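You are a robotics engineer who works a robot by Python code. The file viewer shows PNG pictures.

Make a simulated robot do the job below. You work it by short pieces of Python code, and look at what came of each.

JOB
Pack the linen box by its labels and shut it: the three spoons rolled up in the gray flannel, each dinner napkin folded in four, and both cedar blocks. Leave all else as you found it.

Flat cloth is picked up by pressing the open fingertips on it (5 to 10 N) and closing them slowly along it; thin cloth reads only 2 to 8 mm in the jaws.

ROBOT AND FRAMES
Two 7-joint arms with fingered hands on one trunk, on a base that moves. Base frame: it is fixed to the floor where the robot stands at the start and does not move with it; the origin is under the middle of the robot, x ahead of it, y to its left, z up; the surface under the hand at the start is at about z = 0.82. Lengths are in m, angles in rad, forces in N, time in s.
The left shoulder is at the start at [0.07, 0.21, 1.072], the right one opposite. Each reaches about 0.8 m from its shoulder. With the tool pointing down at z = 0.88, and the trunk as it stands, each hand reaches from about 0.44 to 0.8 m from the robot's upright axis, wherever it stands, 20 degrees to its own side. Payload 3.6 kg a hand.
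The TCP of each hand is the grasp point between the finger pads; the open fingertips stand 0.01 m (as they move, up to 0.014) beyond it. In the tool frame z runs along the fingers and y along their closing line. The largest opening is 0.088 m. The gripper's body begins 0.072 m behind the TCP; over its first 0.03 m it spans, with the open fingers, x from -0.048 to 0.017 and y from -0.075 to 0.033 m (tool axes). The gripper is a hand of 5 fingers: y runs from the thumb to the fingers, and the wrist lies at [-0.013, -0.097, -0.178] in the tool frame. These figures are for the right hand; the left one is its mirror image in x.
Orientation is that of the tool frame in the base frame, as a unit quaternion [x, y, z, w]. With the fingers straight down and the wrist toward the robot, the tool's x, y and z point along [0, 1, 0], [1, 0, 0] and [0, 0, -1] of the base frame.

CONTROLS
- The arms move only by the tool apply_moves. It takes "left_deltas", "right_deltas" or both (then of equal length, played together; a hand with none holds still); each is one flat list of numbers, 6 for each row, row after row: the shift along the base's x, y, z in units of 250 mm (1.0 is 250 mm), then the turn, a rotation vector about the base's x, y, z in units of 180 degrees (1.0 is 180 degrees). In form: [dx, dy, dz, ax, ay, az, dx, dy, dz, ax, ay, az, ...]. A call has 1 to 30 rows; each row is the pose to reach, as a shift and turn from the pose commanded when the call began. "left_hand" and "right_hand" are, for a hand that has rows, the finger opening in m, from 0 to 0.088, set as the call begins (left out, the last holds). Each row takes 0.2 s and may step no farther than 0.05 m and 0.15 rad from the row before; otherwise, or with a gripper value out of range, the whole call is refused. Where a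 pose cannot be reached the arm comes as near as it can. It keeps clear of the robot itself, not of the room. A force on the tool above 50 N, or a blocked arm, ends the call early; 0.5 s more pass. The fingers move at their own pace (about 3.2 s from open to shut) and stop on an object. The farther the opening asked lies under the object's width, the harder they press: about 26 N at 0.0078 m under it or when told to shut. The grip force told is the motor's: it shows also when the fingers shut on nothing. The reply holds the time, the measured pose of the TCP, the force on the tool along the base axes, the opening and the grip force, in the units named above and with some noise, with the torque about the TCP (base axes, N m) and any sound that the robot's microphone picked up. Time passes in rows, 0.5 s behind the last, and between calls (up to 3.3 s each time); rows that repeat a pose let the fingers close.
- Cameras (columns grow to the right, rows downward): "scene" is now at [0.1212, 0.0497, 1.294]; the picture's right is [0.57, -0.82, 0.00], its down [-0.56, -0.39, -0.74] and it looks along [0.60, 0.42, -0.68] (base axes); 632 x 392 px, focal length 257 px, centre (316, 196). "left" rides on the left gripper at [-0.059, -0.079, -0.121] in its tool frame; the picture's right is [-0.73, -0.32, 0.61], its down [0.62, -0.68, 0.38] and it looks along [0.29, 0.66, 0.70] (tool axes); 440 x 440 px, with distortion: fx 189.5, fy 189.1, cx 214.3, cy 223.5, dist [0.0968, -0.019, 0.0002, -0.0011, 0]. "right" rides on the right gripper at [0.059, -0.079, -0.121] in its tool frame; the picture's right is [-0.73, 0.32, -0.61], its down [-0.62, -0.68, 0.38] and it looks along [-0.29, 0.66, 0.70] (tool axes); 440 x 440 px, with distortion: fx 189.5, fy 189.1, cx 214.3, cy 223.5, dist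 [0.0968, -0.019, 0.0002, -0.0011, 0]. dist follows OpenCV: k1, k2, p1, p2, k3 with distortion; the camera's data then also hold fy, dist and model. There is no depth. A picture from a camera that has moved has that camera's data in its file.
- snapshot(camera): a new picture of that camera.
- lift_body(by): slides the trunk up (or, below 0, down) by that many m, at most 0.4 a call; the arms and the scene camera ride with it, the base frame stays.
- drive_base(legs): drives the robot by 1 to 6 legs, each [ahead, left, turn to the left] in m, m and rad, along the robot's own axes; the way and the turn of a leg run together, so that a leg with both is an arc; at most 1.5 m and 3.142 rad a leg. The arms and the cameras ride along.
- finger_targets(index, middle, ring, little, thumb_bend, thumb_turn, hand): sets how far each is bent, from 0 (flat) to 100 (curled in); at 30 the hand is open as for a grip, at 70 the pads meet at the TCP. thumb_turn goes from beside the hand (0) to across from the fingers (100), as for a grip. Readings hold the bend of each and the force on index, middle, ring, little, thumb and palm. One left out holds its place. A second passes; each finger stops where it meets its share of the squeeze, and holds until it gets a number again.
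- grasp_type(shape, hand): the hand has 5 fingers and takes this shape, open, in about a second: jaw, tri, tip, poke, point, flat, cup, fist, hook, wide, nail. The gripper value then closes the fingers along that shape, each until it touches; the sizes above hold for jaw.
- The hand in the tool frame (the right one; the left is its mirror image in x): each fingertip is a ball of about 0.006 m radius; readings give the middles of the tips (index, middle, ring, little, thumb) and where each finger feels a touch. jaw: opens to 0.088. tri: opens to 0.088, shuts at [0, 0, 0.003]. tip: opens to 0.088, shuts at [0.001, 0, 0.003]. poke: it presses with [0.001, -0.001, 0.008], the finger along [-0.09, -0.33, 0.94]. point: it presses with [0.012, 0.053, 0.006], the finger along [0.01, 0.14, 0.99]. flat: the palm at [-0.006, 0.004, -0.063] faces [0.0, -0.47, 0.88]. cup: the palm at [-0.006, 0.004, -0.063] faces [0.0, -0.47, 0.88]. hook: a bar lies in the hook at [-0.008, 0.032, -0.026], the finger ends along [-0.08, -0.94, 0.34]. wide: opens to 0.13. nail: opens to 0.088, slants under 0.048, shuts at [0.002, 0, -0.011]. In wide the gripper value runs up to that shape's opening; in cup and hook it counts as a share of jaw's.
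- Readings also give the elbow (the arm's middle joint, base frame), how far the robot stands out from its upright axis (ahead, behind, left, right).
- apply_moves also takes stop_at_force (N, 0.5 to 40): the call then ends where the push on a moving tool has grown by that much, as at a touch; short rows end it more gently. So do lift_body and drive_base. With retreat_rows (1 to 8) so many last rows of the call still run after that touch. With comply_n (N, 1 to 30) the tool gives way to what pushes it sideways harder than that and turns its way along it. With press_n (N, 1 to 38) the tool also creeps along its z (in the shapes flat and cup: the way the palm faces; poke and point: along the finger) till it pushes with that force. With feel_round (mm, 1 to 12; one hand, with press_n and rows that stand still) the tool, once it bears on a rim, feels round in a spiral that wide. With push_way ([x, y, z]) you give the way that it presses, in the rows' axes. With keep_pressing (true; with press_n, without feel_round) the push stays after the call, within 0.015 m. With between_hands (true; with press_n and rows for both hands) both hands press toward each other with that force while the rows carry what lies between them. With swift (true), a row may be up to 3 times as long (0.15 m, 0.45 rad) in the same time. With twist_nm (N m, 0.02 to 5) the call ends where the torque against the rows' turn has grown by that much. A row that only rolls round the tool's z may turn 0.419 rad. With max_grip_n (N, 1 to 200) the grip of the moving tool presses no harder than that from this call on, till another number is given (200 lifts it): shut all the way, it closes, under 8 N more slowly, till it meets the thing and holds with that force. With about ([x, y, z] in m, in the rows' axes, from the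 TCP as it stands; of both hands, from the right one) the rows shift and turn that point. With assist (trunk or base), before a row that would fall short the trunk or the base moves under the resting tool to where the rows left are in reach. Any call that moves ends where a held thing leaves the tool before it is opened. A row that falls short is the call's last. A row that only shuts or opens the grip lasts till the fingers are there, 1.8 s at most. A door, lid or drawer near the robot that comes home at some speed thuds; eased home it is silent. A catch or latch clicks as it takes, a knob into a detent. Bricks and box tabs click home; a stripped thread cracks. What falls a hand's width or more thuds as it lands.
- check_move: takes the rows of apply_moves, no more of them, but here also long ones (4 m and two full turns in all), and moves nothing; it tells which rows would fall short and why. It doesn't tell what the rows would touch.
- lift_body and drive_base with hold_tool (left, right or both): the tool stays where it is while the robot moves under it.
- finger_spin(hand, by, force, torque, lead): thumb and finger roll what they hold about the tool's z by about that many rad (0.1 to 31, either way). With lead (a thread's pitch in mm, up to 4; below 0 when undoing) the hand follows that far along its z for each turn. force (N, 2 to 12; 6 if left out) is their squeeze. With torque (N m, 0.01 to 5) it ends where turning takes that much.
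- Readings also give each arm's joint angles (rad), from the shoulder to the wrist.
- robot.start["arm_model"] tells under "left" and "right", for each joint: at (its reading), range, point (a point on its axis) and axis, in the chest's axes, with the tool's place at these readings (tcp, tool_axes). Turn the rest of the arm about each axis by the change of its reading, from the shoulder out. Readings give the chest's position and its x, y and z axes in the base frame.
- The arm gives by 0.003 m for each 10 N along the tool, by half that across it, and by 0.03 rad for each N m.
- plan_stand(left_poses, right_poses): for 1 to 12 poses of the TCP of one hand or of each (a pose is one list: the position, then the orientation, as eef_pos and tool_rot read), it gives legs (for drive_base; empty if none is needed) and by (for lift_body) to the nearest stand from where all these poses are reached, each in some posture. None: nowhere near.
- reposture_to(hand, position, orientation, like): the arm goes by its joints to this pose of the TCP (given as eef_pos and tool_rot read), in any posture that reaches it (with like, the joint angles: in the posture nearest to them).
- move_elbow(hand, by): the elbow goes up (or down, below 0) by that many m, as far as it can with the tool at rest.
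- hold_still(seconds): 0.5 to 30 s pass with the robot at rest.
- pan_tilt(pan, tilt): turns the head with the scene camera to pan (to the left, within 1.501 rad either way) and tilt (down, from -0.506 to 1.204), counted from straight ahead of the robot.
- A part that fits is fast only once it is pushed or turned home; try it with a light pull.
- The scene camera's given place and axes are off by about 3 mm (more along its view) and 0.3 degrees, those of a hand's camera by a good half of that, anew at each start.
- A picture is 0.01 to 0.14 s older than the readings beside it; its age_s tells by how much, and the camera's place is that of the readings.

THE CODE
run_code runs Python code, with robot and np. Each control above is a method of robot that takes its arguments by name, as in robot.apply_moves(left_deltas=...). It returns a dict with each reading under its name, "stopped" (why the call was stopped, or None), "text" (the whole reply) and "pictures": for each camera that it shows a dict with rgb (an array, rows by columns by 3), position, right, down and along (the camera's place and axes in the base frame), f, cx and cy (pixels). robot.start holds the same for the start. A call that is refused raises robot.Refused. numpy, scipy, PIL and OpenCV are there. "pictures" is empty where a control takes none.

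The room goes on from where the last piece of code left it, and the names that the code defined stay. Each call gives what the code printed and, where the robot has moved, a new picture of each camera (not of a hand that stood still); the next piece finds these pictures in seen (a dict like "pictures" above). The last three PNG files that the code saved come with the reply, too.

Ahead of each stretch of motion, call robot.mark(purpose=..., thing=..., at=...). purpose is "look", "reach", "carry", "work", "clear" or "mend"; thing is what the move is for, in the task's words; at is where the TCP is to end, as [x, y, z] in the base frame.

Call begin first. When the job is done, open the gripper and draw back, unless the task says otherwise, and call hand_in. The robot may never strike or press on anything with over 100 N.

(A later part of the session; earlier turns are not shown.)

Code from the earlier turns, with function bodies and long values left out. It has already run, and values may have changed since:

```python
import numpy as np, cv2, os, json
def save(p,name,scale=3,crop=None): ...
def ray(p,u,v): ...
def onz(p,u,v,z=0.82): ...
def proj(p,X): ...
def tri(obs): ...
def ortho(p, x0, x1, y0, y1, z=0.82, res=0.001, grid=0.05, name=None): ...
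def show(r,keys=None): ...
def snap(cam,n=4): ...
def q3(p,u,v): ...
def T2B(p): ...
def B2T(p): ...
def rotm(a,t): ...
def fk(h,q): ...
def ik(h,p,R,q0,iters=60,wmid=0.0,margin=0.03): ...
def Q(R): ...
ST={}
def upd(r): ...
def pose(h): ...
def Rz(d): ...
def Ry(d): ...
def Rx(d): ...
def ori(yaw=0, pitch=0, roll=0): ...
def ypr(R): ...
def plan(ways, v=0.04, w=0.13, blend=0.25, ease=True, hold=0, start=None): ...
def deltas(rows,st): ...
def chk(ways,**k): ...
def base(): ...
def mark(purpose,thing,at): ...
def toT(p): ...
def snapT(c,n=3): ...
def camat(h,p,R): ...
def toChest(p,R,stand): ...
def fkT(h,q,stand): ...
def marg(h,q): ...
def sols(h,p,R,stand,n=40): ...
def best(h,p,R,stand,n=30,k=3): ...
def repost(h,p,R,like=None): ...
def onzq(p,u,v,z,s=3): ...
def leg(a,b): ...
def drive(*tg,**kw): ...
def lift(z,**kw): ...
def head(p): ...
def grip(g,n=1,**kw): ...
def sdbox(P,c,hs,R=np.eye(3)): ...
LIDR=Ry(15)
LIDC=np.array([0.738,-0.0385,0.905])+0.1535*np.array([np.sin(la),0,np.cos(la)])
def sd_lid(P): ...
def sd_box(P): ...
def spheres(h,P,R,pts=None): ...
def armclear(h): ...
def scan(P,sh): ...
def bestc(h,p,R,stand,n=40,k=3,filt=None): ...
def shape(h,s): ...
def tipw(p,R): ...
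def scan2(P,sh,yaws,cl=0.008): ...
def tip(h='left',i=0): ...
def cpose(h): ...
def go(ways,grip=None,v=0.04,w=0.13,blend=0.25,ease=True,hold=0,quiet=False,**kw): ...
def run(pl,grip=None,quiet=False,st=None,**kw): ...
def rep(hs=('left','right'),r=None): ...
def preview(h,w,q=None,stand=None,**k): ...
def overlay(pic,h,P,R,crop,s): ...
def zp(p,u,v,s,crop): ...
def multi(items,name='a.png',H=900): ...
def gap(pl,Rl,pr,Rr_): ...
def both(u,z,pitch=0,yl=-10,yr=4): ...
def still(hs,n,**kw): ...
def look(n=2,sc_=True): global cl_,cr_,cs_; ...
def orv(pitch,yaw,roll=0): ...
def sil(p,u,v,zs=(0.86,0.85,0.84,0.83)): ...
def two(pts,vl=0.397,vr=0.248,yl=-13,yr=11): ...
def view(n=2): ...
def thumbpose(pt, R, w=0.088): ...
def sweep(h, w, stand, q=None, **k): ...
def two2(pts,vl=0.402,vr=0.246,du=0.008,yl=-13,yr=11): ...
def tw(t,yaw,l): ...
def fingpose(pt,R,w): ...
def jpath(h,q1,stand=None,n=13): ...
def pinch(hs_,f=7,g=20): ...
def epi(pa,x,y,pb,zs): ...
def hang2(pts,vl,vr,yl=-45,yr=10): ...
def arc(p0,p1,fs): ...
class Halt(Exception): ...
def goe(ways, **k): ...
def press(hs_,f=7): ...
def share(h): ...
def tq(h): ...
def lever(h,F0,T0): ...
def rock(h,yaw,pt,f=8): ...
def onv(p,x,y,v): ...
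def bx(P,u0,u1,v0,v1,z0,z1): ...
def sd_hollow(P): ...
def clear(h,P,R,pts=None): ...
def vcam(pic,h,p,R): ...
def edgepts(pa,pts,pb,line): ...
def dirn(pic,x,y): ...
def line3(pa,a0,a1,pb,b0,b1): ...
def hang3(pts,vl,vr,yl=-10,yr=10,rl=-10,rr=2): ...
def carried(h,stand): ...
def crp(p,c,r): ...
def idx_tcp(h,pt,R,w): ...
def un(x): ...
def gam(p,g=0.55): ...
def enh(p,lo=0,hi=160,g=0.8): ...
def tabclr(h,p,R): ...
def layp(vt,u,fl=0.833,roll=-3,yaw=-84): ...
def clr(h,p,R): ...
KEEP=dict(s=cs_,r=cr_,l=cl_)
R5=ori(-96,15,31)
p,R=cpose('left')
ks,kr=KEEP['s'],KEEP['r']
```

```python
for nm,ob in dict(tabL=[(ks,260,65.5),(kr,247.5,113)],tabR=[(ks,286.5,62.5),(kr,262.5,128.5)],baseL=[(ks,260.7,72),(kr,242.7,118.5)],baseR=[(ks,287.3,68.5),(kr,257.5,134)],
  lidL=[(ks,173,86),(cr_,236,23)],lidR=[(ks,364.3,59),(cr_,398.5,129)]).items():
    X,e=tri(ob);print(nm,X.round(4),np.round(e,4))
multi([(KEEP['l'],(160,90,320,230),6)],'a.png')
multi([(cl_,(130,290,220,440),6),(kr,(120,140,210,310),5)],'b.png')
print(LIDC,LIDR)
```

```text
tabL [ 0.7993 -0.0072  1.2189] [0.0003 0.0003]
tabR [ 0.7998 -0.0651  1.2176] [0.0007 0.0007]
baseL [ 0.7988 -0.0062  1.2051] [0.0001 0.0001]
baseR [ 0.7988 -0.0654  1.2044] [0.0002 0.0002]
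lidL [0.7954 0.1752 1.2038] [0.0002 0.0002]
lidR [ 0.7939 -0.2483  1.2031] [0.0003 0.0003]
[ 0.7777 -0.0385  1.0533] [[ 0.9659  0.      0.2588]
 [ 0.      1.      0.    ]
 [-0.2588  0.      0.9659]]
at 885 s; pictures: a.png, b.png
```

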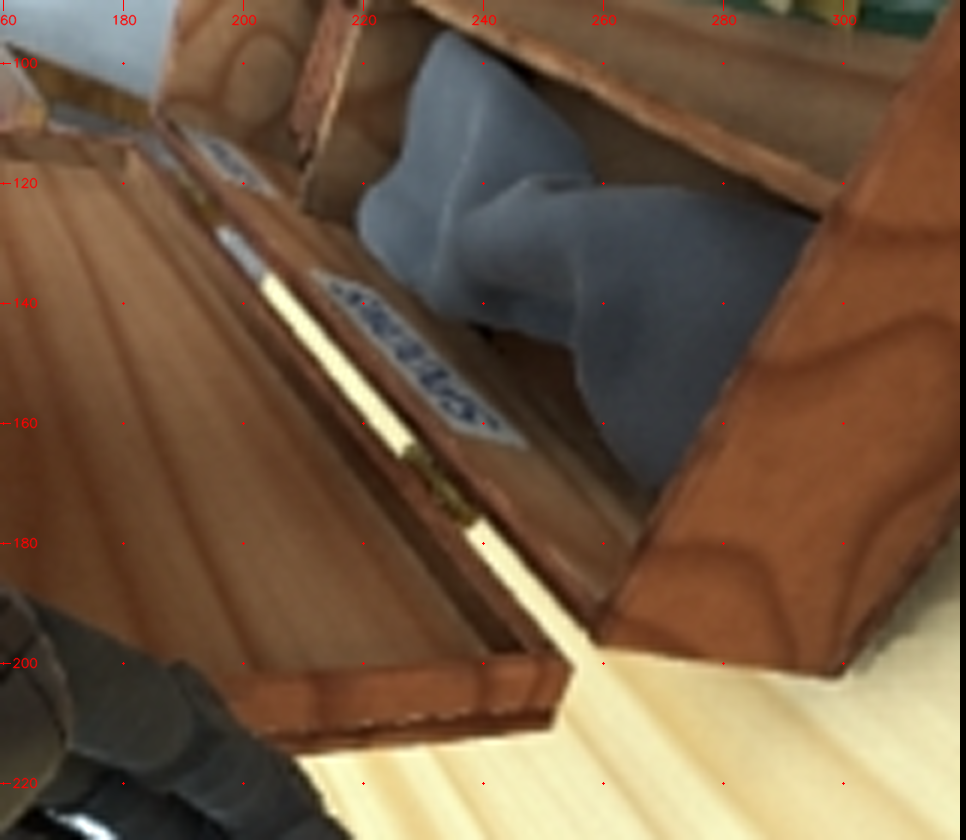

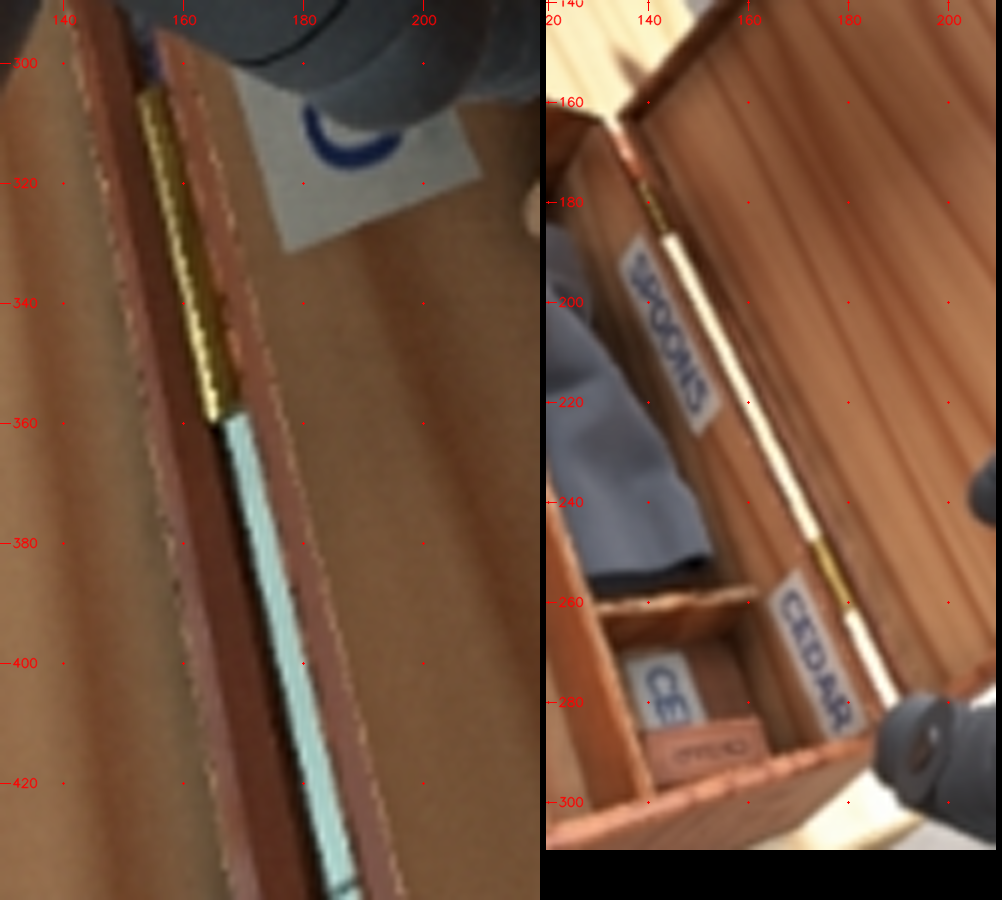

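```python
print(tri([(ks,326.5,175),(kr,173.5,247.5)]),tri([(ks,338.5,172.5),(kr,180.5,262)]))
print(tri([(cl_,154.5,304.5),(kr,180.5,262)]),tri([(cl_,167,359),(kr,173.5,247.5)]))
print(tri([(KEEP['l'],227,165),(kr,144,186.5)]),tri([(KEEP['l'],238,176),(kr,138,175)]))
print('lid corner low',tri([(KEEP['l'],255,200.5),(ks,218,197)]),'box corner',tri([(KEEP['l'],258,197),(ks,218,200)]))
print('front wall',onz(ks,235,308.5,0.90),onz(ks,406,258,0.90))
H=np.array([0.729,0,0.901])
def lidpose(a,roll,rel,r=0.3195,t=0.007,v=-0.036,yaw=0):
    # a: lid angle (deg); r radial place of the TCP, t offset along the lid's outward normal
    er=np.array([-np.cos(np.radians(a)),0,np.sin(np.radians(a))]);en=np.array([np.sin(np.radians(a)),0,np.cos(np.radians(a))])
    R=Ry(a-90+rel)@ori(yaw,0,roll)
    return H+er*r+en*t+[0,v,0],R
for a in (102,0): 
    p,R=lidpose(a,45,0);print(a,p.round(3),R.round(2).T)
```

```text
(array([ 0.7286, -0.1441,  0.9025]), [3.422000718602882e-05, 3.422000718603176e-05]) (array([ 0.7313, -0.184 ,  0.8992]), [0.0005566235940102973, 0.0005566235940101695])
(array([ 0.7256, -0.1872,  0.9059]), [0.00014882004548310546, 0.00014882004548306602]) (array([ 0.725 , -0.1464,  0.9062]), [3.452857527886954e-05, 3.4528575278866074e-05])
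(array([0.7285, 0.0691, 0.9058]), [0.0010849796769102228, 0.0010849796769101417]) (array([0.7253, 0.1147, 0.9079]), [0.000812726960578481, 0.0008127269605782648])
lid corner low (array([0.7298, 0.1759, 0.9104]), [0.0003570349445540641, 0.00035703494455413163]) box corner (array([0.7224, 0.177 , 0.9087]), [0.0011107100584057683, 0.0011107100584053869])
front wall [0.4209 0.1631 0.9   ] [ 0.4188 -0.2453  0.9   ]
102 [ 0.802 -0.036  1.212] [[ 0.15  0.71  0.69]
 [ 0.98  0.   -0.21]
 [-0.15  0.71 -0.69]]
0 [ 0.41  -0.036  0.908] [[-0.71  0.71  0.  ]
 [ 0.    0.    1.  ]
 [ 0.71  0.71 -0.  ]]
at 885 s; pictures: none, as the robot has not moved
```

```python
H=np.array([0.727,0,0.904])
def arc(roll,r0,r1,n=12,a0=102.5,a1=0,**k):
    return [lidpose(a,roll,r0+(r1-r0)*(102.5-a)/102.5,**k) for a in np.linspace(a0,a1,n)]
def tabmin(w): return min(tabclr('right',*x) for x in w)
b0=base()
for cz in (1.16,1.26):
  for ub in (0.11,0.03):
    S=(ub,b0[1],0,cz)
    for roll in (35,50):
      for r0,r1 in ((0,0),(-10,15)):
        w=arc(roll,r0,r1);p0,R0=w[0]
        st=(pose('right')[0]+[ub-0.11,0,cz-1.16],pose('right')[1])
        a=sweep('right',[st,(p0-R0[:,2]*0.07,R0),w[0]],S);b=sweep('right',w,S,q=a[3])
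        print(cz,ub,roll,r0,r1,'| in',a[0],a[1],a[3],'| arc',b[0],b[1],b[3],'table',round(tabmin(w),3))
```

```text
1.16 0.11 35 0 0 | in 0.0132 0.03 [ 2.02  0.08 -2.33  0.26  2.79 -1.3   0.38] | arc 0.0772 0.03 [ 0.33  0.99 -1.65  2.08 -2.18 -1.38  2.38] table 0.035
1.16 0.11 35 -10 15 | in 0.0001 0.18 [ 1.9   0.39 -1.49  0.82  1.83 -1.12  0.67] | arc 0.0807 0.03 [ 0.56  1.04 -1.95  2.25 -1.89 -1.38  2.3 ] table 0.056
1.16 0.11 50 0 0 | in 0.0001 0.08 [ 1.86  0.38 -1.5   0.68  2.1  -1.15  0.69] | arc 0.0475 0.03 [ 0.62  1.04 -1.9   2.03 -2.23 -1.38  2.63] table 0.012
1.16 0.11 50 -10 15 | in 0.0001 0.36 [ 1.85  0.51 -1.52  0.94  2.04 -0.93  0.71] | arc 0.0515 0.03 [-0.07  1.09 -1.12  2.18 -2.3  -0.99  2.88] table 0.036
1.16 0.03 35 0 0 | in 0.0805 0.03 [ 1.87  0.02 -1.5   0.06  2.   -1.3   0.35] | arc 0.2978 0.03 [ 0.67 -0.11 -0.21  0.06  2.83 -1.38 -2.77] table 0.035
1.16 0.03 35 -10 15 | in 0.0522 0.03 [ 1.86  0.02 -1.44  0.06  1.95 -1.17  0.26] | arc 0.2958 0.03 [ 0.63 -0.08 -0.21  0.06  2.83 -1.38 -2.62] table 0.056
1.16 0.03 50 0 0 | in 0.0645 0.09 [ 1.81  0.21 -1.44  0.36  2.1  -1.15  0.53] | arc 0.0533 0.03 [ 0.37  0.97 -1.36  1.89 -2.32 -1.16  2.93] table 0.012
1.16 0.03 50 -10 15 | in 0.0375 0.16 [ 1.8   0.26 -1.44  0.46  2.09 -0.98  0.45] | arc 0.0303 0.03 [ 0.49  1.06 -1.52  2.04 -2.04 -1.05  2.89] table 0.036
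1.26 0.11 35 0 0 | in 0.0001 0.18 [ 1.76  0.39 -1.55  0.81  1.89 -1.12  0.67] | arc 0.046 0.03 [-0.06  0.75 -1.2   1.64 -2.47 -1.38  2.71] table 0.035
1.26 0.11 35 -10 15 | in 0.0001 0.4 [ 1.76  0.51 -1.57  1.07  1.77 -0.91  0.76] | arc 0.0499 0.03 [ 0.24  0.88 -1.65  1.84 -2.05 -1.38  2.54] table 0.056
1.26 0.11 50 0 0 | in 0.0001 0.36 [ 1.72  0.5  -1.58  0.94  2.1  -0.93  0.7 ] | arc 0.018 0.03 [ 0.09  0.82 -1.3   1.6  -2.56 -1.38  2.95] table 0.012
1.26 0.11 50 -10 15 | in 0.0001 0.54 [ 1.72  0.59 -1.62  1.12  2.04 -0.72  0.69] | arc 0.0214 0.03 [ 0.43  0.91 -1.81  1.77 -2.15 -1.38  2.82] table 0.036
1.26 0.03 35 0 0 | in 0.0564 0.03 [ 1.73  0.02 -1.48  0.06  1.99 -1.2   0.27] | arc 0.2563 0.03 [ 0.51 -0.09 -0.22  0.06  2.83 -1.38 -2.85] table 0.035
1.26 0.03 35 -10 15 | in 0.0265 0.03 [ 1.72  0.02 -1.42  0.06  1.94 -1.06  0.17] | arc 0.2549 0.03 [ 0.48 -0.07 -0.2   0.06  2.83 -1.38 -2.71] table 0.056
1.26 0.03 50 0 0 | in 0.0408 0.16 [ 1.67  0.26 -1.48  0.45  2.13 -1.    0.47] | arc 0.0338 0.03 [ 0.39  0.77 -1.51  1.48 -2.35 -1.38  2.97] table 0.012
1.26 0.03 50 -10 15 | in 0.0193 0.08 [ 1.66  0.1  -1.33  0.12  2.12 -1.01  0.16] | arc 0.2446 0.03 [ 0.54 -0.02 -0.39  0.06  2.83 -1.38 -2.48] table 0.036
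at 885 s; pictures: none, as the robot has not moved
```

```python
res=[]
for cz in (1.16,1.24):
    S=(0.11,b0[1],0,cz)
    for roll in (-40,-52):
      for r0,r1 in ((-10,10),(-10,20),(-10,30)):
        w=arc(roll,r0,r1);p0,R0=w[0]
        st=(pose('left')[0]+[0,0,0.05],pose('left')[1])
        a=sweep('left',[st,((0.6,-0.05,1.05),ori(-70,-10,5)),((0.66,0.05,1.25),ori(-30,-5,-30)),(p0-R0[:,2]*0.06,R0),w[0]],S);b=sweep('left',w,S,q=a[3])
        print(cz,roll,r0,r1,'| in',a[0],a[1],a[3],'| arc',b[0],b[1],b[3],'table',round(min(tabclr('left',*x) for x in w),3))
```

```text
1.16 -40 -10 10 | in 0.0001 0.13 [ 1.82 -0.09 -1.19  0.47  1.5  -1.09  0.82] | arc 0.0618 0.03 [ 0.62  0.39 -1.96  1.99 -1.69 -1.38  2.  ] table 0.044
1.16 -40 -10 20 | in 0.0001 0.13 [ 1.82 -0.09 -1.19  0.47  1.5  -1.09  0.82] | arc 0.0538 0.03 [ 0.58  0.42 -1.9   2.09 -1.54 -1.34  1.96] table 0.057
1.16 -40 -10 30 | in 0.0001 0.13 [ 1.82 -0.09 -1.19  0.47  1.5  -1.09  0.82] | arc 0.0562 0.03 [ 0.57  0.42 -1.87  2.18 -1.36 -1.33  1.92] table 0.062
1.16 -52 -10 10 | in 0.0001 0.13 [ 1.71  0.06 -1.14  0.74  1.5  -0.95  0.99] | arc 0.0138 0.03 [ 0.77  0.43 -2.06  1.98 -1.71 -1.33  2.23] table 0.025
1.16 -52 -10 20 | in 0.0001 0.13 [ 1.71  0.06 -1.14  0.74  1.5  -0.95  0.99] | arc 0.0182 0.03 [ 0.75  0.45 -2.03  2.07 -1.57 -1.3   2.23] table 0.04
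1.16 -52 -10 30 | in 0.0001 0.13 [ 1.71  0.06 -1.14  0.74  1.5  -0.95  0.99] | arc 0.0249 0.03 [ 0.83  0.43 -2.08  2.16 -1.36 -1.36  2.23] table 0.055
1.24 -40 -10 10 | in 0.0001 0.08 [ 1.64  0.04 -1.23  0.79  1.37 -0.99  0.99] | arc 0.0001 0.03 [ 0.45  0.36 -1.87  1.67 -1.86 -1.38  2.24] table 0.044
1.24 -40 -10 20 | in 0.0001 0.08 [ 1.64  0.04 -1.23  0.79  1.37 -0.99  0.99] | arc 0.0278 0.03 [ 0.51  0.37 -1.94  1.79 -1.65 -1.38  2.2 ] table 0.057
1.24 -40 -10 30 | in 0.0001 0.08 [ 1.64  0.04 -1.23  0.79  1.37 -0.99  0.99] | arc 0.0196 0.03 [ 0.38  0.43 -1.78  1.9  -1.57 -1.22  2.16] table 0.062
1.24 -52 -10 10 | in 0.0001 0.08 [ 1.54  0.13 -1.17  0.92  1.39 -0.85  1.07] | arc 0.0001 0.09 [ 0.56  0.4  -1.94  1.66 -1.92 -1.32  2.46] table 0.025
1.24 -52 -10 20 | in 0.0001 0.08 [ 1.54  0.13 -1.17  0.92  1.39 -0.85  1.07] | arc 0.0001 0.07 [ 0.58  0.42 -1.96  1.77 -1.75 -1.28  2.45] table 0.04
1.24 -52 -10 30 | in 0.0001 0.08 [ 1.54  0.13 -1.17  0.92  1.39 -0.85  1.07] | arc 0.0001 0.04 [ 0.61  0.44 -1.98  1.87 -1.58 -1.26  2.44] table 0.055
at 885 s; pictures: none, as the robot has not moved
```

```python
def trace(h,w,S,q):
    out=[]
    for p,R in w:
        q,e,a=ik(h,*toChest(np.array(p),R,S),q);out.append((q.copy(),e,marg(h,q),fkT(h,q,S)[2]))
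    return out
for cz,roll,r0,r1 in ((1.28,-50,-8,12),(1.28,-45,0,12),(1.25,-50,-8,12)):
    S=(0.11,b0[1],0,cz);w=arc(roll,r0,r1,n=42);p0,R0=w[0]
    st=(pose('left')[0]+[0,0,0.05],pose('left')[1])
    a=sweep('left',[st,((0.6,-0.05,1.05),ori(-70,-10,5)),((0.66,0.05,1.25),ori(-30,-5,-30)),(p0-R0[:,2]*0.06,R0),w[0]],S)
    T=trace('left',w,S,a[3]);print(cz,roll,r0,r1,'max step',max(np.abs(T[i+1][0]-T[i][0]).max() for i in range(41)).round(2),'err',max(t[1] for t in T).round(4))
    for i in range(0,42,5): print('   ',i,T[i][0].round(2),round(T[i][2],2),'el',T[i][3][3].round(2),'wr',T[i][3][5].round(2))
```

```text
1.28 -50 -8 12 max step 0.14 err 0.0
    0 [ 1.43  0.09 -1.02  0.91  1.24 -0.92  1.03] 0.49 el [0.48 0.27 1.25] wr [0.71 0.11 1.33]
    5 [ 1.33  0.31 -1.08  1.49  0.93 -0.9   1.41] 0.51 el [0.47 0.34 1.22] wr [0.63 0.11 1.32]
    10 [ 1.21  0.41 -1.1   1.88  0.58 -0.96  1.64] 0.45 el [0.46 0.37 1.19] wr [0.54 0.11 1.29]
    15 [ 1.06  0.46 -1.15  2.17  0.22 -1.05  1.75] 0.34 el [0.43 0.38 1.15] wr [0.47 0.11 1.25]
    20 [ 0.86  0.48 -1.26  2.35 -0.21 -1.08  1.78] 0.17 el [0.4  0.39 1.1 ] wr [0.4  0.11 1.19]
    25 [ 0.63  0.51 -1.41  2.37 -0.71 -1.    1.82] 0.14 el [0.35 0.39 1.05] wr [0.34 0.11 1.12]
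    30 [ 0.44  0.54 -1.52  2.23 -1.27 -0.9   2.03] 0.28 el [0.3  0.4  1.03] wr [0.31 0.11 1.04]
    35 [ 0.38  0.51 -1.64  1.97 -1.74 -0.99  2.33] 0.42 el [0.28 0.39 1.01] wr [0.29 0.11 0.95]
    40 [ 0.37  0.41 -1.74  1.59 -2.03 -1.2   2.54] 0.21 el [0.28 0.36 1.  ] wr [0.28 0.11 0.86]
1.28 -45 0 12 max step 0.22 err 0.0001
    0 [ 1.54 -0.02 -1.04  0.64  1.35 -1.07  0.91] 0.35 el [0.48 0.24 1.28] wr [0.73 0.1  1.35]
    5 [ 1.43  0.27 -1.13  1.39  1.08 -1.02  1.37] 0.4 el [0.48 0.32 1.25] wr [0.64 0.1  1.34]
    10 [ 1.35  0.4  -1.18  1.83  0.74 -1.05  1.65] 0.36 el [0.47 0.36 1.22] wr [0.55 0.1  1.32]
    15 [ 1.23  0.46 -1.24  2.15  0.36 -1.15  1.82] 0.26 el [0.45 0.38 1.19] wr [0.47 0.1  1.27]
    20 [ 1.07  0.47 -1.38  2.36 -0.09 -1.25  1.88] 0.15 el [0.43 0.38 1.14] wr [0.39 0.1  1.21]
    25 [ 0.88  0.47 -1.6   2.4  -0.6  -1.27  1.9 ] 0.11 el [0.4  0.38 1.09] wr [0.34 0.1  1.14]
    30 [ 0.72  0.48 -1.8   2.27 -1.11 -1.25  2.  ] 0.17 el [0.36 0.38 1.06] wr [0.3  0.1  1.05]
    35 [ 0.62  0.43 -1.94  1.99 -1.51 -1.3   2.19] 0.12 el [0.34 0.37 1.03] wr [0.27 0.1  0.96]
    40 [ 0.49  0.35 -1.94  1.6  -1.82 -1.38  2.39] 0.03 el [0.31 0.35 1.01] wr [0.27 0.1  0.86]
1.25 -50 -8 12 max step 0.15 err 0.0
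    0 [ 1.55  0.11 -1.18  0.88  1.41 -0.89  1.04] 0.51 el [0.49 0.27 1.25] wr [0.71 0.11 1.33]
    5 [ 1.52  0.35 -1.26  1.47  1.06 -0.82  1.49] 0.59 el [0.48 0.35 1.24] wr [0.63 0.11 1.32]
    10 [ 1.44  0.46 -1.27  1.87  0.67 -0.9   1.78] 0.51 el [0.46 0.38 1.22] wr [0.54 0.11 1.29]
    15 [ 1.31  0.51 -1.29  2.18  0.29 -1.04  1.93] 0.34 el [0.45 0.39 1.18] wr [0.47 0.11 1.25]
    20 [ 1.14  0.51 -1.41  2.38 -0.13 -1.17  1.97] 0.14 el [0.44 0.39 1.13] wr [0.4  0.11 1.19]
    25 [ 0.95  0.51 -1.6   2.43 -0.62 -1.2   1.97] 0.08 el [0.41 0.39 1.08] wr [0.34 0.11 1.12]
    30 [ 0.78  0.51 -1.79  2.32 -1.11 -1.18  2.05] 0.19 el [0.37 0.39 1.04] wr [0.31 0.11 1.04]
    35 [ 0.67  0.48 -1.92  2.07 -1.52 -1.22  2.22] 0.19 el [0.35 0.39 1.02] wr [0.29 0.11 0.95]
    40 [ 0.6   0.39 -2.    1.72 -1.79 -1.35  2.39] 0.06 el [0.33 0.36 1.  ] wr [0.28 0.11 0.86]
at 885 s; pictures: none, as the robot has not moved
```

```python
mark('clear','cedar block',pose('left')[0]+[0,0,0.122])
lift(1.281)
look(4)
multi([(cs_,crp(cs_,(0.58,-0.04,0.86),110),4.2),(gam(cl_,0.7),(180,150,350,320),3)],'a.png')
multi([(gam(cr_,0.8),(0,140,230,350),4.5)],'b.png')
```

```text
t 886.8 stopped None 
left [ 0.6733 -0.1806  0.9809] ypr [-95.9   7.3  31.2] F [ 1.   0.8 -1.4] w 0.0299 gf 0.0 ff [0.1, 0.1, 0.0, 0.1, 0.1, 0.1] q [1.3, -0.3, -1.65, 0.84, 1.14, -0.7, -0.54] el [0.45 0.15 1.2 ]
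right [ 0.5395 -0.2996  1.1179] ypr [ 44.9 -19.8   4.8] F [1.3 0.5 1. ] w 0.0326 gf 0.0 ff [0.0, 0.0, 0.1, 0.0, 0.0, 0.1] q [1.54, 1.74, -1.64, 1.96, 2.33, -0.74, -0.9] el [ 0.16 -0.46  1.28]
base [0.11  0.059 0.146 1.282]
at 887 s; pictures: scene, right, left, a.png, b.png
```

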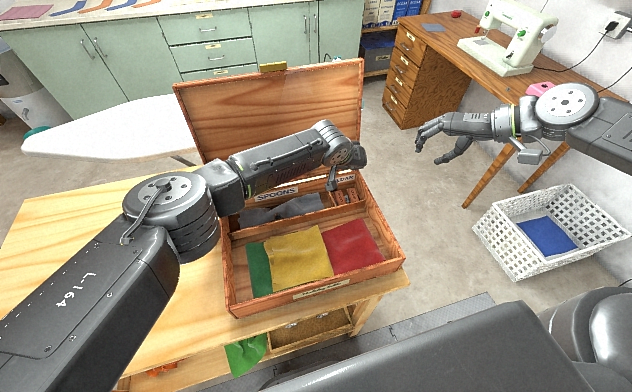

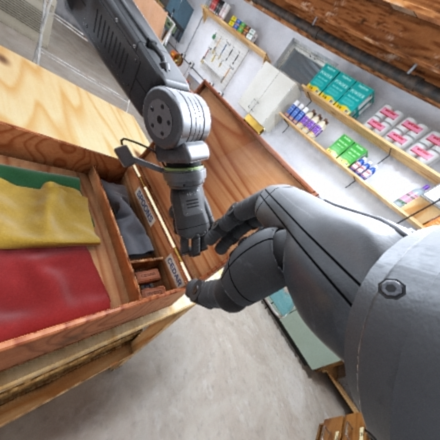

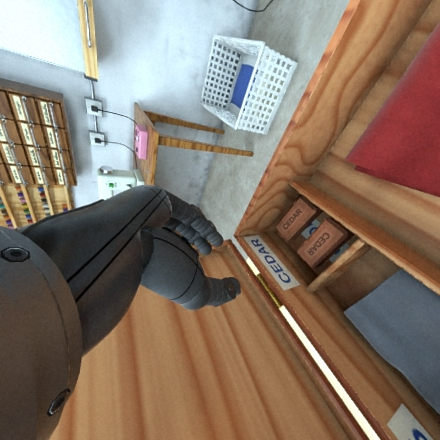

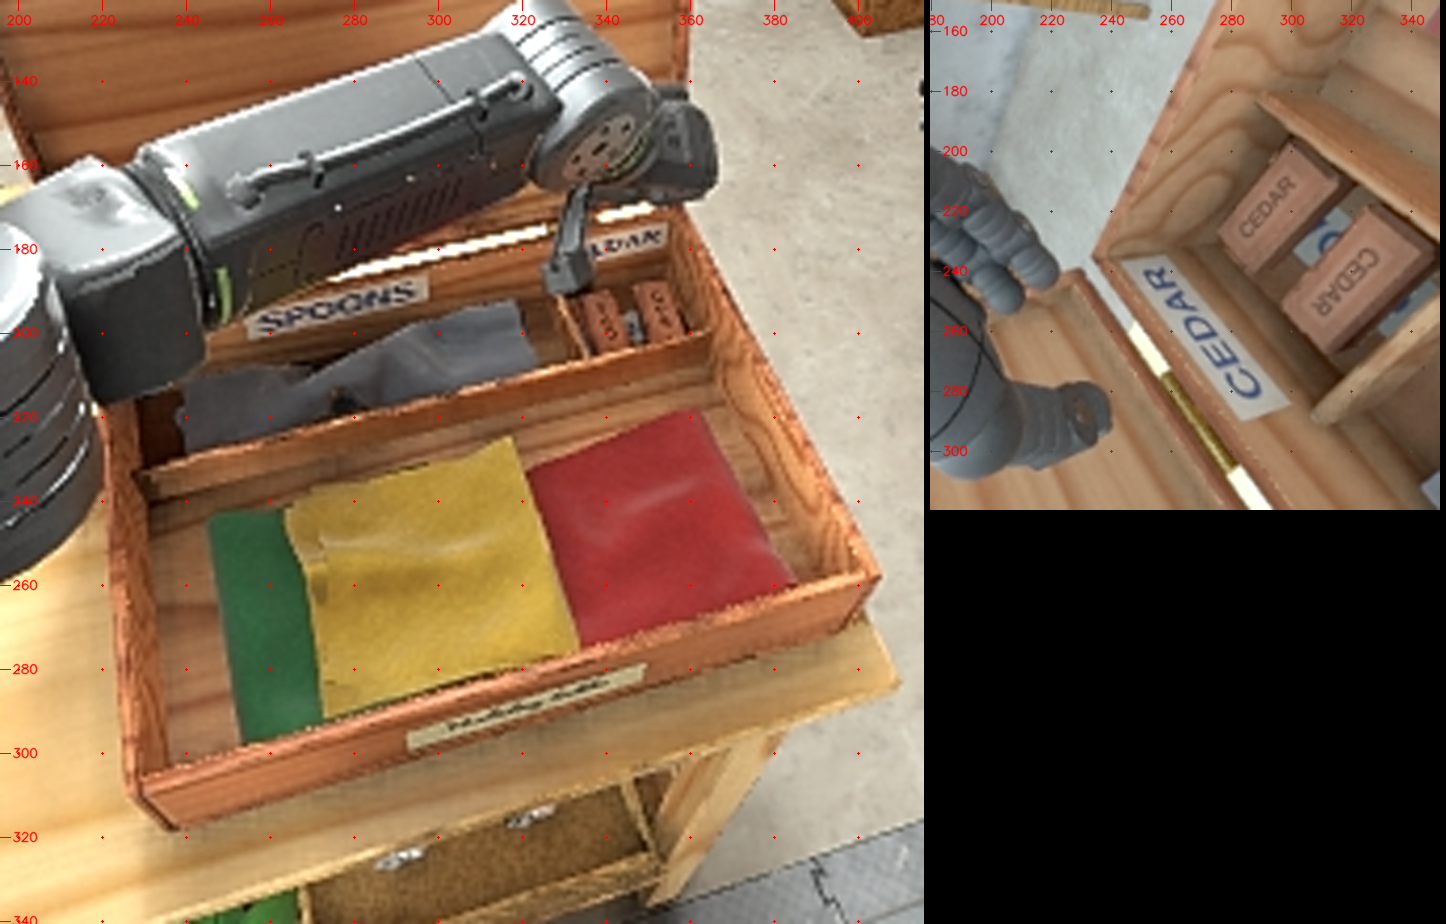

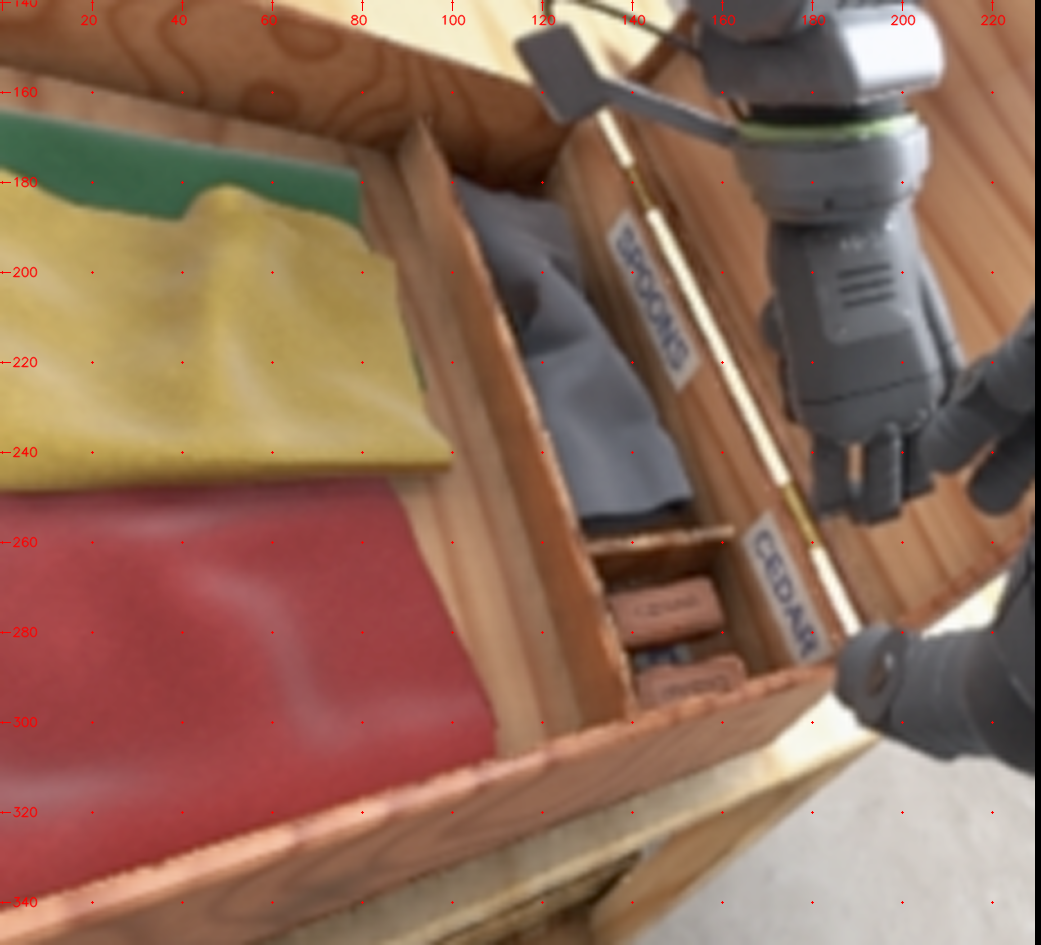

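```python
ROLL,RA,RB=-50,-8,12
LA=arc(ROLL,RA,RB,n=42);p0,R0=LA[0]
WL=[((0.635,-0.10,1.07),ori(-72,0,12)),((0.68,0.0,1.22),ori(-38,0,-22)),((0.755,0.035,1.285),ori(-12,2,-43)),(p0-R0[:,2]*0.055,R0)]
pr_,Rr_=cpose('right')
WR=[(pr_+(np.array([0.46,-0.37,1.03])-pr_)*f,Rr_) for f in (0.4,0.8,1,1)]
W={'left':WL,'right':WR}
LIDR_old,LIDC_old=LIDR,LIDC
LIDR=Ry(12.5);LIDC=H+np.array([0,-0.037,0])+LIDR@np.array([0.009,0,0.155])
t=chk(W);pl=plan(W,v=0.035);cl=[round(float(clear('left',*x)[0]),3) for x in pl['left']];print(cl)
print(sweep('left',[pose('left')]+WL+LA,base()),min(gap(a[0],a[1],b[0],b[1]) for a,b in zip(pl['left'],pl['right'])))
t2=chk({'left':WL+LA[::3]+[LA[-1]]})
```

```text
every row is in reach
left fingertips at the last pose, as now bent (base frame): [[0.822, 0.093, 1.25], [0.821, 0.103, 1.24], [0.819, 0.114, 1.232], [0.818, 0.13, 1.228], [0.778, 0.092, 1.251]]
right fingertips at the last pose, as now bent (base frame): [[0.509, -0.295, 1.036], [0.52, -0.304, 1.035], [0.53, -0.314, 1.036], [0.54, -0.323, 1.045], [0.485, -0.331, 1.02]]
[0.061, 0.068, 0.076, 0.082, 0.083, 0.077, 0.071, 0.065, 0.061, 0.057, 0.054, 0.053, 0.053, 0.059, 0.063, 0.058, 0.044, 0.037]
(np.float64(0.0001), np.float64(0.04), np.float64(0.001), array([ 0.49,  0.34, -1.93,  1.49, -1.93, -1.37,  2.53])) 0.11860742570177615
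every row is in reach
left fingertips at the last pose, as now bent (base frame): [[0.413, 0.004, 0.933], [0.422, 0.015, 0.932], [0.429, 0.027, 0.93], [0.431, 0.043, 0.93], [0.407, 0.007, 0.89]]
at 887 s; pictures: scene
```

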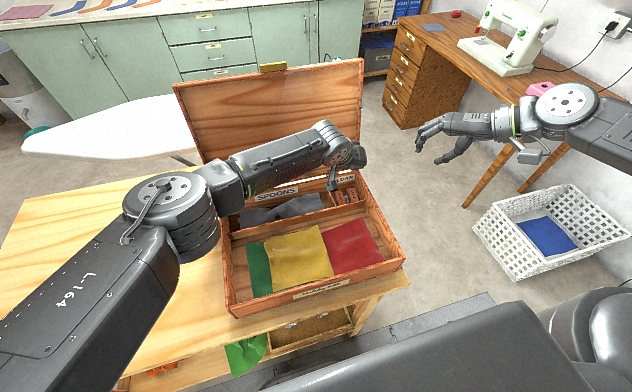

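```python
mark('reach','linen box lid',p0)
r=goe(W,grip={'left':0.04},v=0.035)
look(4)
multi([(cs_,crp(cs_,p0,40),8),(gam(cl_,0.7),(150,180,330,360),3.6)],'a.png')
multi([(gam(cr_,0.8),crp(cr_,p0,50),8)],'b.png')
```

```text
t 891.0 stopped None 
left [0.8057 0.0058 1.2493] ypr [  5.4   7.1 -49.7] F [-0.2  0.1  0.7] w 0.0382 gf 0.1 ff [0.0, 0.1, 0.1, 0.0, 0.0, 0.0] q [1.52, 0.2, -1.12, 0.97, 1.41, -0.92, 1.01] el [0.48 0.31 1.27]
right [ 0.4599 -0.3695  1.0309] ypr [ 44.9 -19.8   4.8] F [0.8 0.5 1.5] w 0.0326 gf 0.1 ff [0.1, 0.0, 0.0, 0.1, 0.1, 0.2] q [1.55, 1.93, -1.94, 1.85, 2.58, -0.82, -1.45] el [ 0.1  -0.45  1.27]
at 891 s; pictures: scene, right, left, a.png, b.png
```

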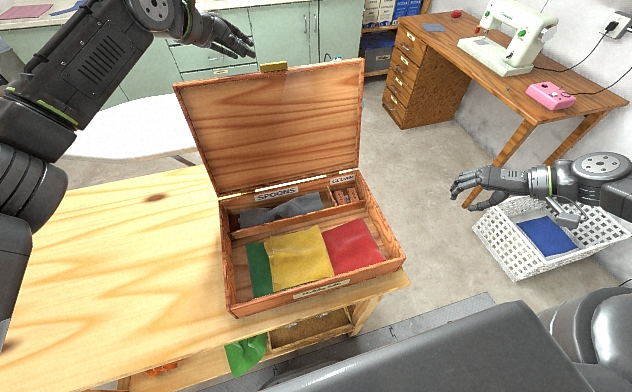

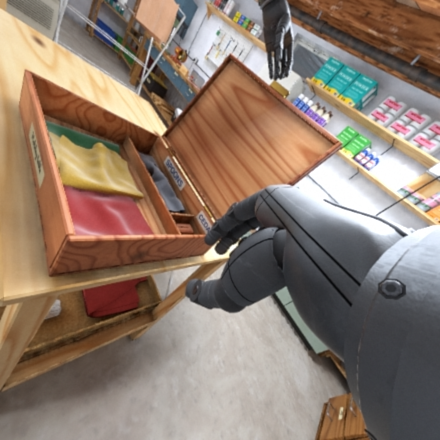

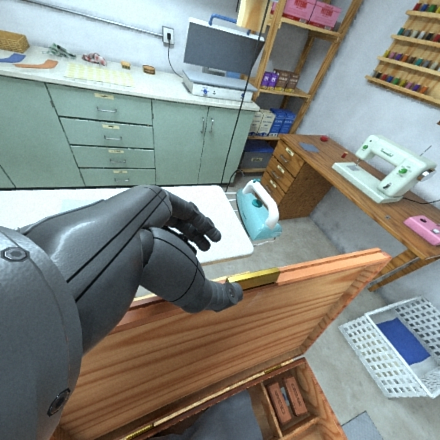

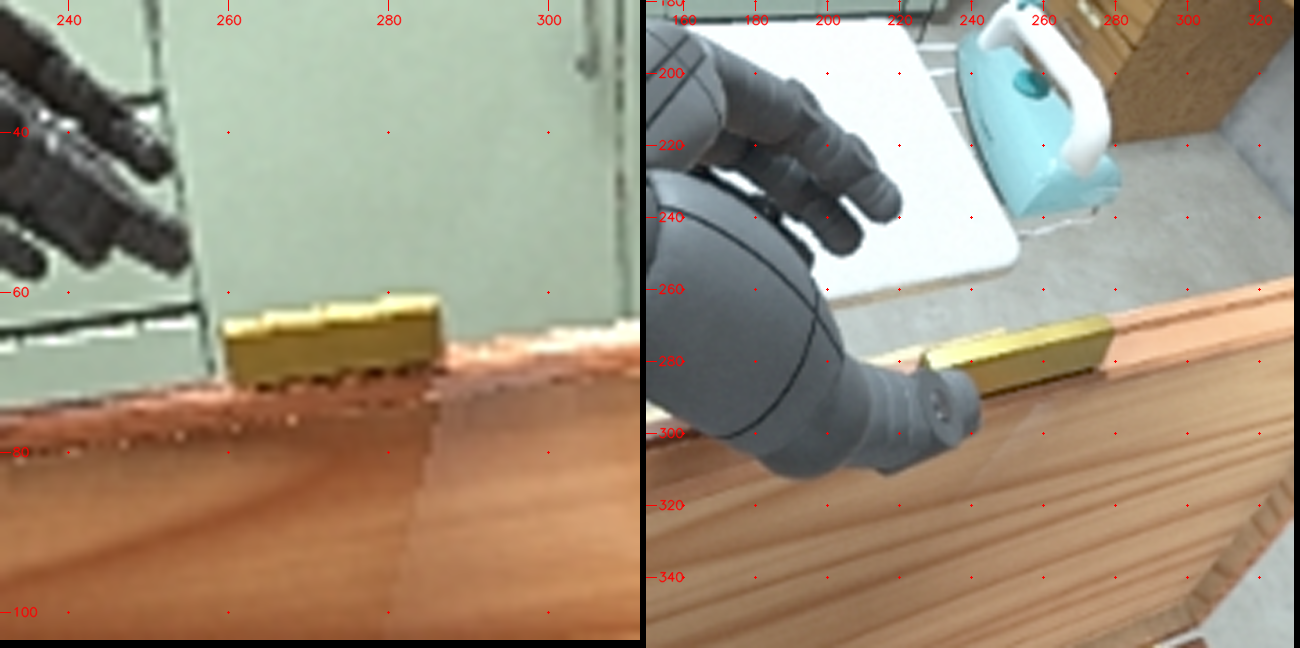

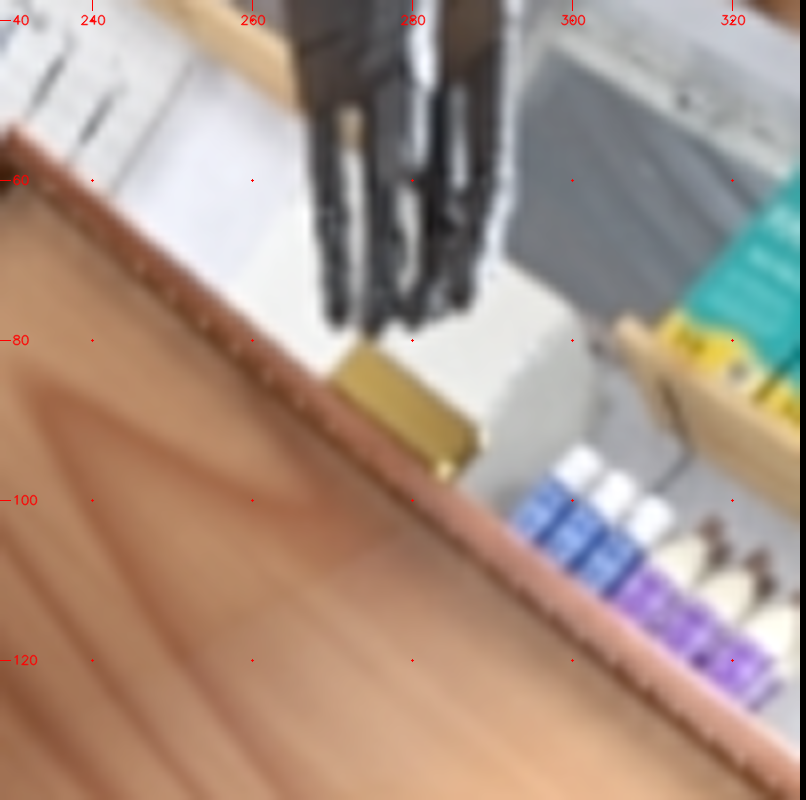

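```python
for nm,ob in dict(topfrontR=[(cs_,286.5,63),(cl_,279,271),(cr_,288.3,91.5)],topbackR=[(cs_,286,60.5),(cl_,275.5,267)],baseR=[(cs_,286.7,69),(cl_,277,282),(cr_,284,97)],topbackL=[(cs_,259.5,63.5),(cl_,226,278)],lidcorner=[(cs_,364,59),(cl_,391,257)]).items():
    X,e=tri(ob);d=Ry(12.5).T@(X-H);print(nm,X.round(4),np.round(e,4),'r,t',d[2].round(4),d[0].round(4))
multi([(gam(cl_,0.7),(215,255,305,305),12)],'a.png')
```

```text
topfrontR [ 0.7987 -0.0653  1.2168] [0.001  0.0012 0.0018] r,t 0.3209 0.0022
topbackR [ 0.804  -0.0645  1.2173] [0.0019 0.0019] r,t 0.3225 0.0073
baseR [ 0.795  -0.0658  1.2043] [0.0016 0.0026 0.0033] r,t 0.3079 0.0014
topbackL [ 0.8024 -0.0066  1.2201] [0.0015 0.0015] r,t 0.3249 0.0051
lidcorner [ 0.7925 -0.247   1.2014] [0.0015 0.0015] r,t 0.3046 -0.0004
at 891 s; pictures: a.png
```

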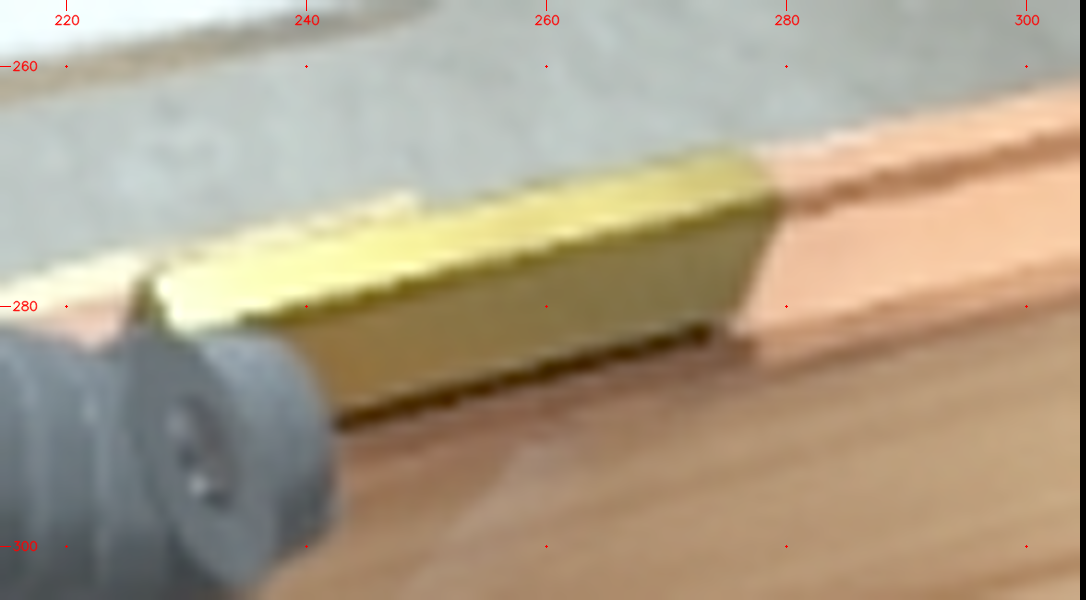

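```python
LK=dict(r=0.3172,t=0.0048)
LA=arc(ROLL,RA,RB,n=42,**LK);p0,R0=LA[0]
mark('reach','linen box lid',p0)
r=goe({'left':[(p0-R0[:,2]*0.015,R0),(p0,R0)]},v=[0.015,0.008],stop_at_force=4)
F_free=B2T(ST['left_ft_force']).copy()
r=run({'left':[(p0,R0)]*4},grip={'left':0},st={'left':cpose('left')},max_grip_n=10)
if ST['left_finger_force']<6: r=grip({'left':0},n=1,max_grip_n=10)
def rt(X,a):
    d=Ry(a-90).T@(np.array(X)-H);return round(float(d[2]),4),round(float(d[0]),4)
print(ST['left_touch'],[rt(tip('left',i),102.5) for i in range(5)],F_free)
look(3)
multi([(cs_,crp(cs_,p0,30),9),(gam(cl_,0.7),(160,190,300,330),4.4)],'a.png')
```

```text
t 894.0 stopped None 
left [ 0.8012 -0.0358  1.2124] ypr [  5.6   7.1 -49.6] F [ 0.1 -0.1  1. ] w 0.0382 gf 0.0 ff [0.0, 0.1, 0.1, 0.0, 0.0, 0.0] q [1.47, 0.13, -1.16, 0.95, 1.33, -0.85, 1.08] el [0.48 0.28 1.26]
t 896.1 stopped None 
left [ 0.7993 -0.0365  1.2129] ypr [  4.9   6.5 -50. ] F [ 1.6 -1.3  2.8] w 0.0079 gf 9.8 ff [5.9, 2.0, 1.0, 2.7, 9.4, 0.0] q [1.48, 0.14, -1.19, 0.97, 1.35, -0.83, 1.09] el [0.48 0.29 1.26]
[[-0.0051, 0.0012, 0.0026], [0.012, 0.0093, 0.006], [0.0234, 0.0094, 0.0001], [0.0348, 0.0083, -0.0101], [0.0004, -0.0078, 0.0021]] [(0.3195, 0.0074), (0.3107, 0.0167), (0.3016, 0.0184), (0.2982, 0.0191), (0.3156, -0.0079)] [ 0.088  -0.1107  1.    ]
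at 896 s; pictures: scene, left, a.png
```

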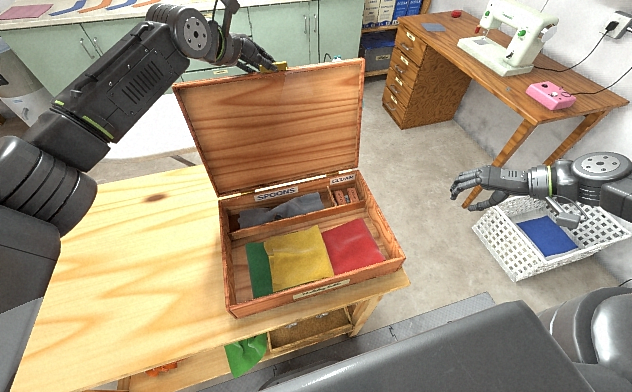

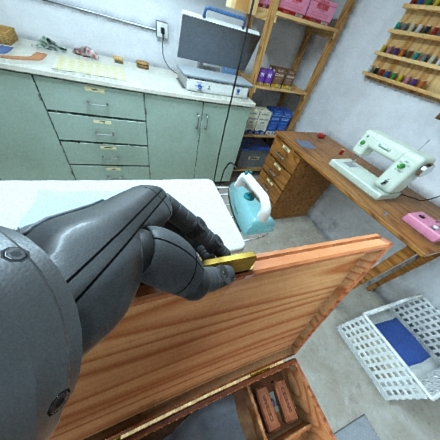

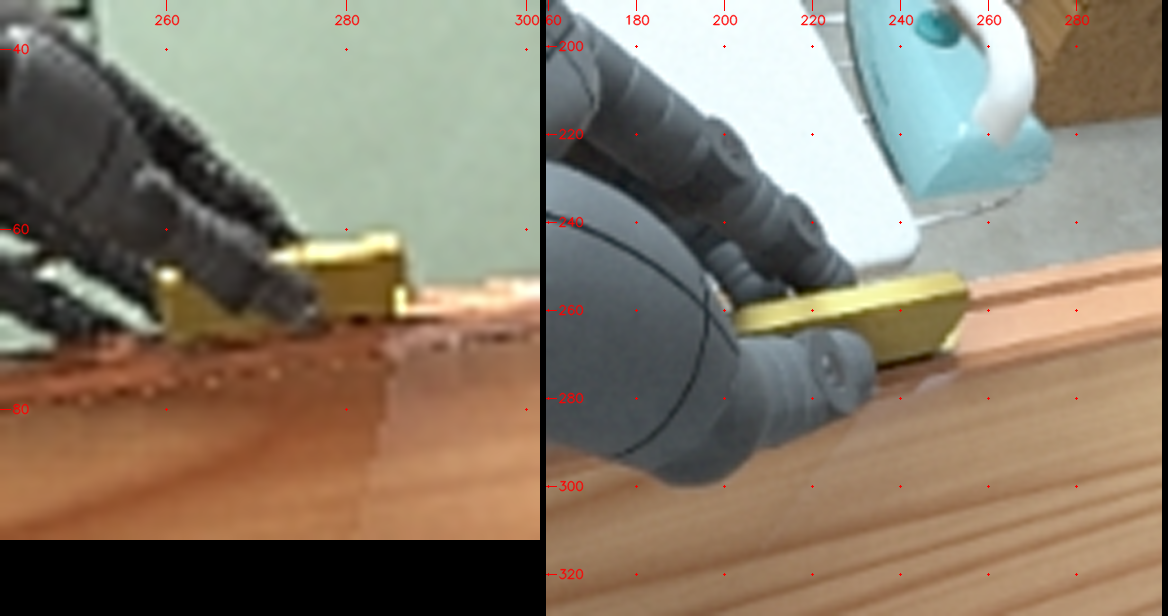

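```python
def lp(a): return lidpose(a,ROLL,RA+(RB-RA)*(102.5-a)/102.5,**LK)
def swing(a0,a1,n,**kw):
    vel=np.ones(n);vel[0]=vel[-1]=0.5;s=np.cumsum(vel)/vel.sum()
    rows=[lp(a0+(a1-a0)*x) for x in s]
    r=run({'left':rows},st={'left':cpose('left')},**kw)
    F=B2T(ST['left_ft_force']);d=Ry(a1-90).T@F
    print('force radial %.1f side %.1f normal %.1f'%(d[2],d[1],d[0]),'TCP r,t',rt(pose('left')[0],a1),'tips',[rt(tip('left',i),a1) for i in range(5)],ST['left_touch'])
    return r
mark('work','linen box lid',lp(0)[0])
r=swing(102.5,70,11)
look(3)
multi([(cs_,crp(cs_,pose('left')[0],40),7),(gam(cl_,0.7),(160,190,300,330),4.4)],'a.png')
```

```text
t 899.5 stopped None 
left [ 0.6223 -0.0363  1.2045] ypr [-23.8 -31.7 -45.4] F [-0.1 -0.2  2.8] w 0.0068 gf 9.9 ff [3.5, 2.7, 1.3, 3.1, 9.7, 0.0] q [1.23, 0.48, -1.26, 2.08, 0.33, -0.97, 1.87] el [0.45 0.39 1.19]
force radial 2.7 side -0.2 normal 0.8 TCP r,t (0.3182, 0.0044) tips [(0.3198, 0.0079), (0.3102, 0.0165), (0.3008, 0.0184), (0.2975, 0.0174), (0.3162, -0.0083)] [[-0.0044, -0.0011, 0.0042], [0.0111, 0.009, 0.0035], [0.0222, 0.009, -0.0002], [0.035, 0.009, -0.0103], [0.0003, -0.0087, 0.0024]]
at 900 s; pictures: scene, left, a.png
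```

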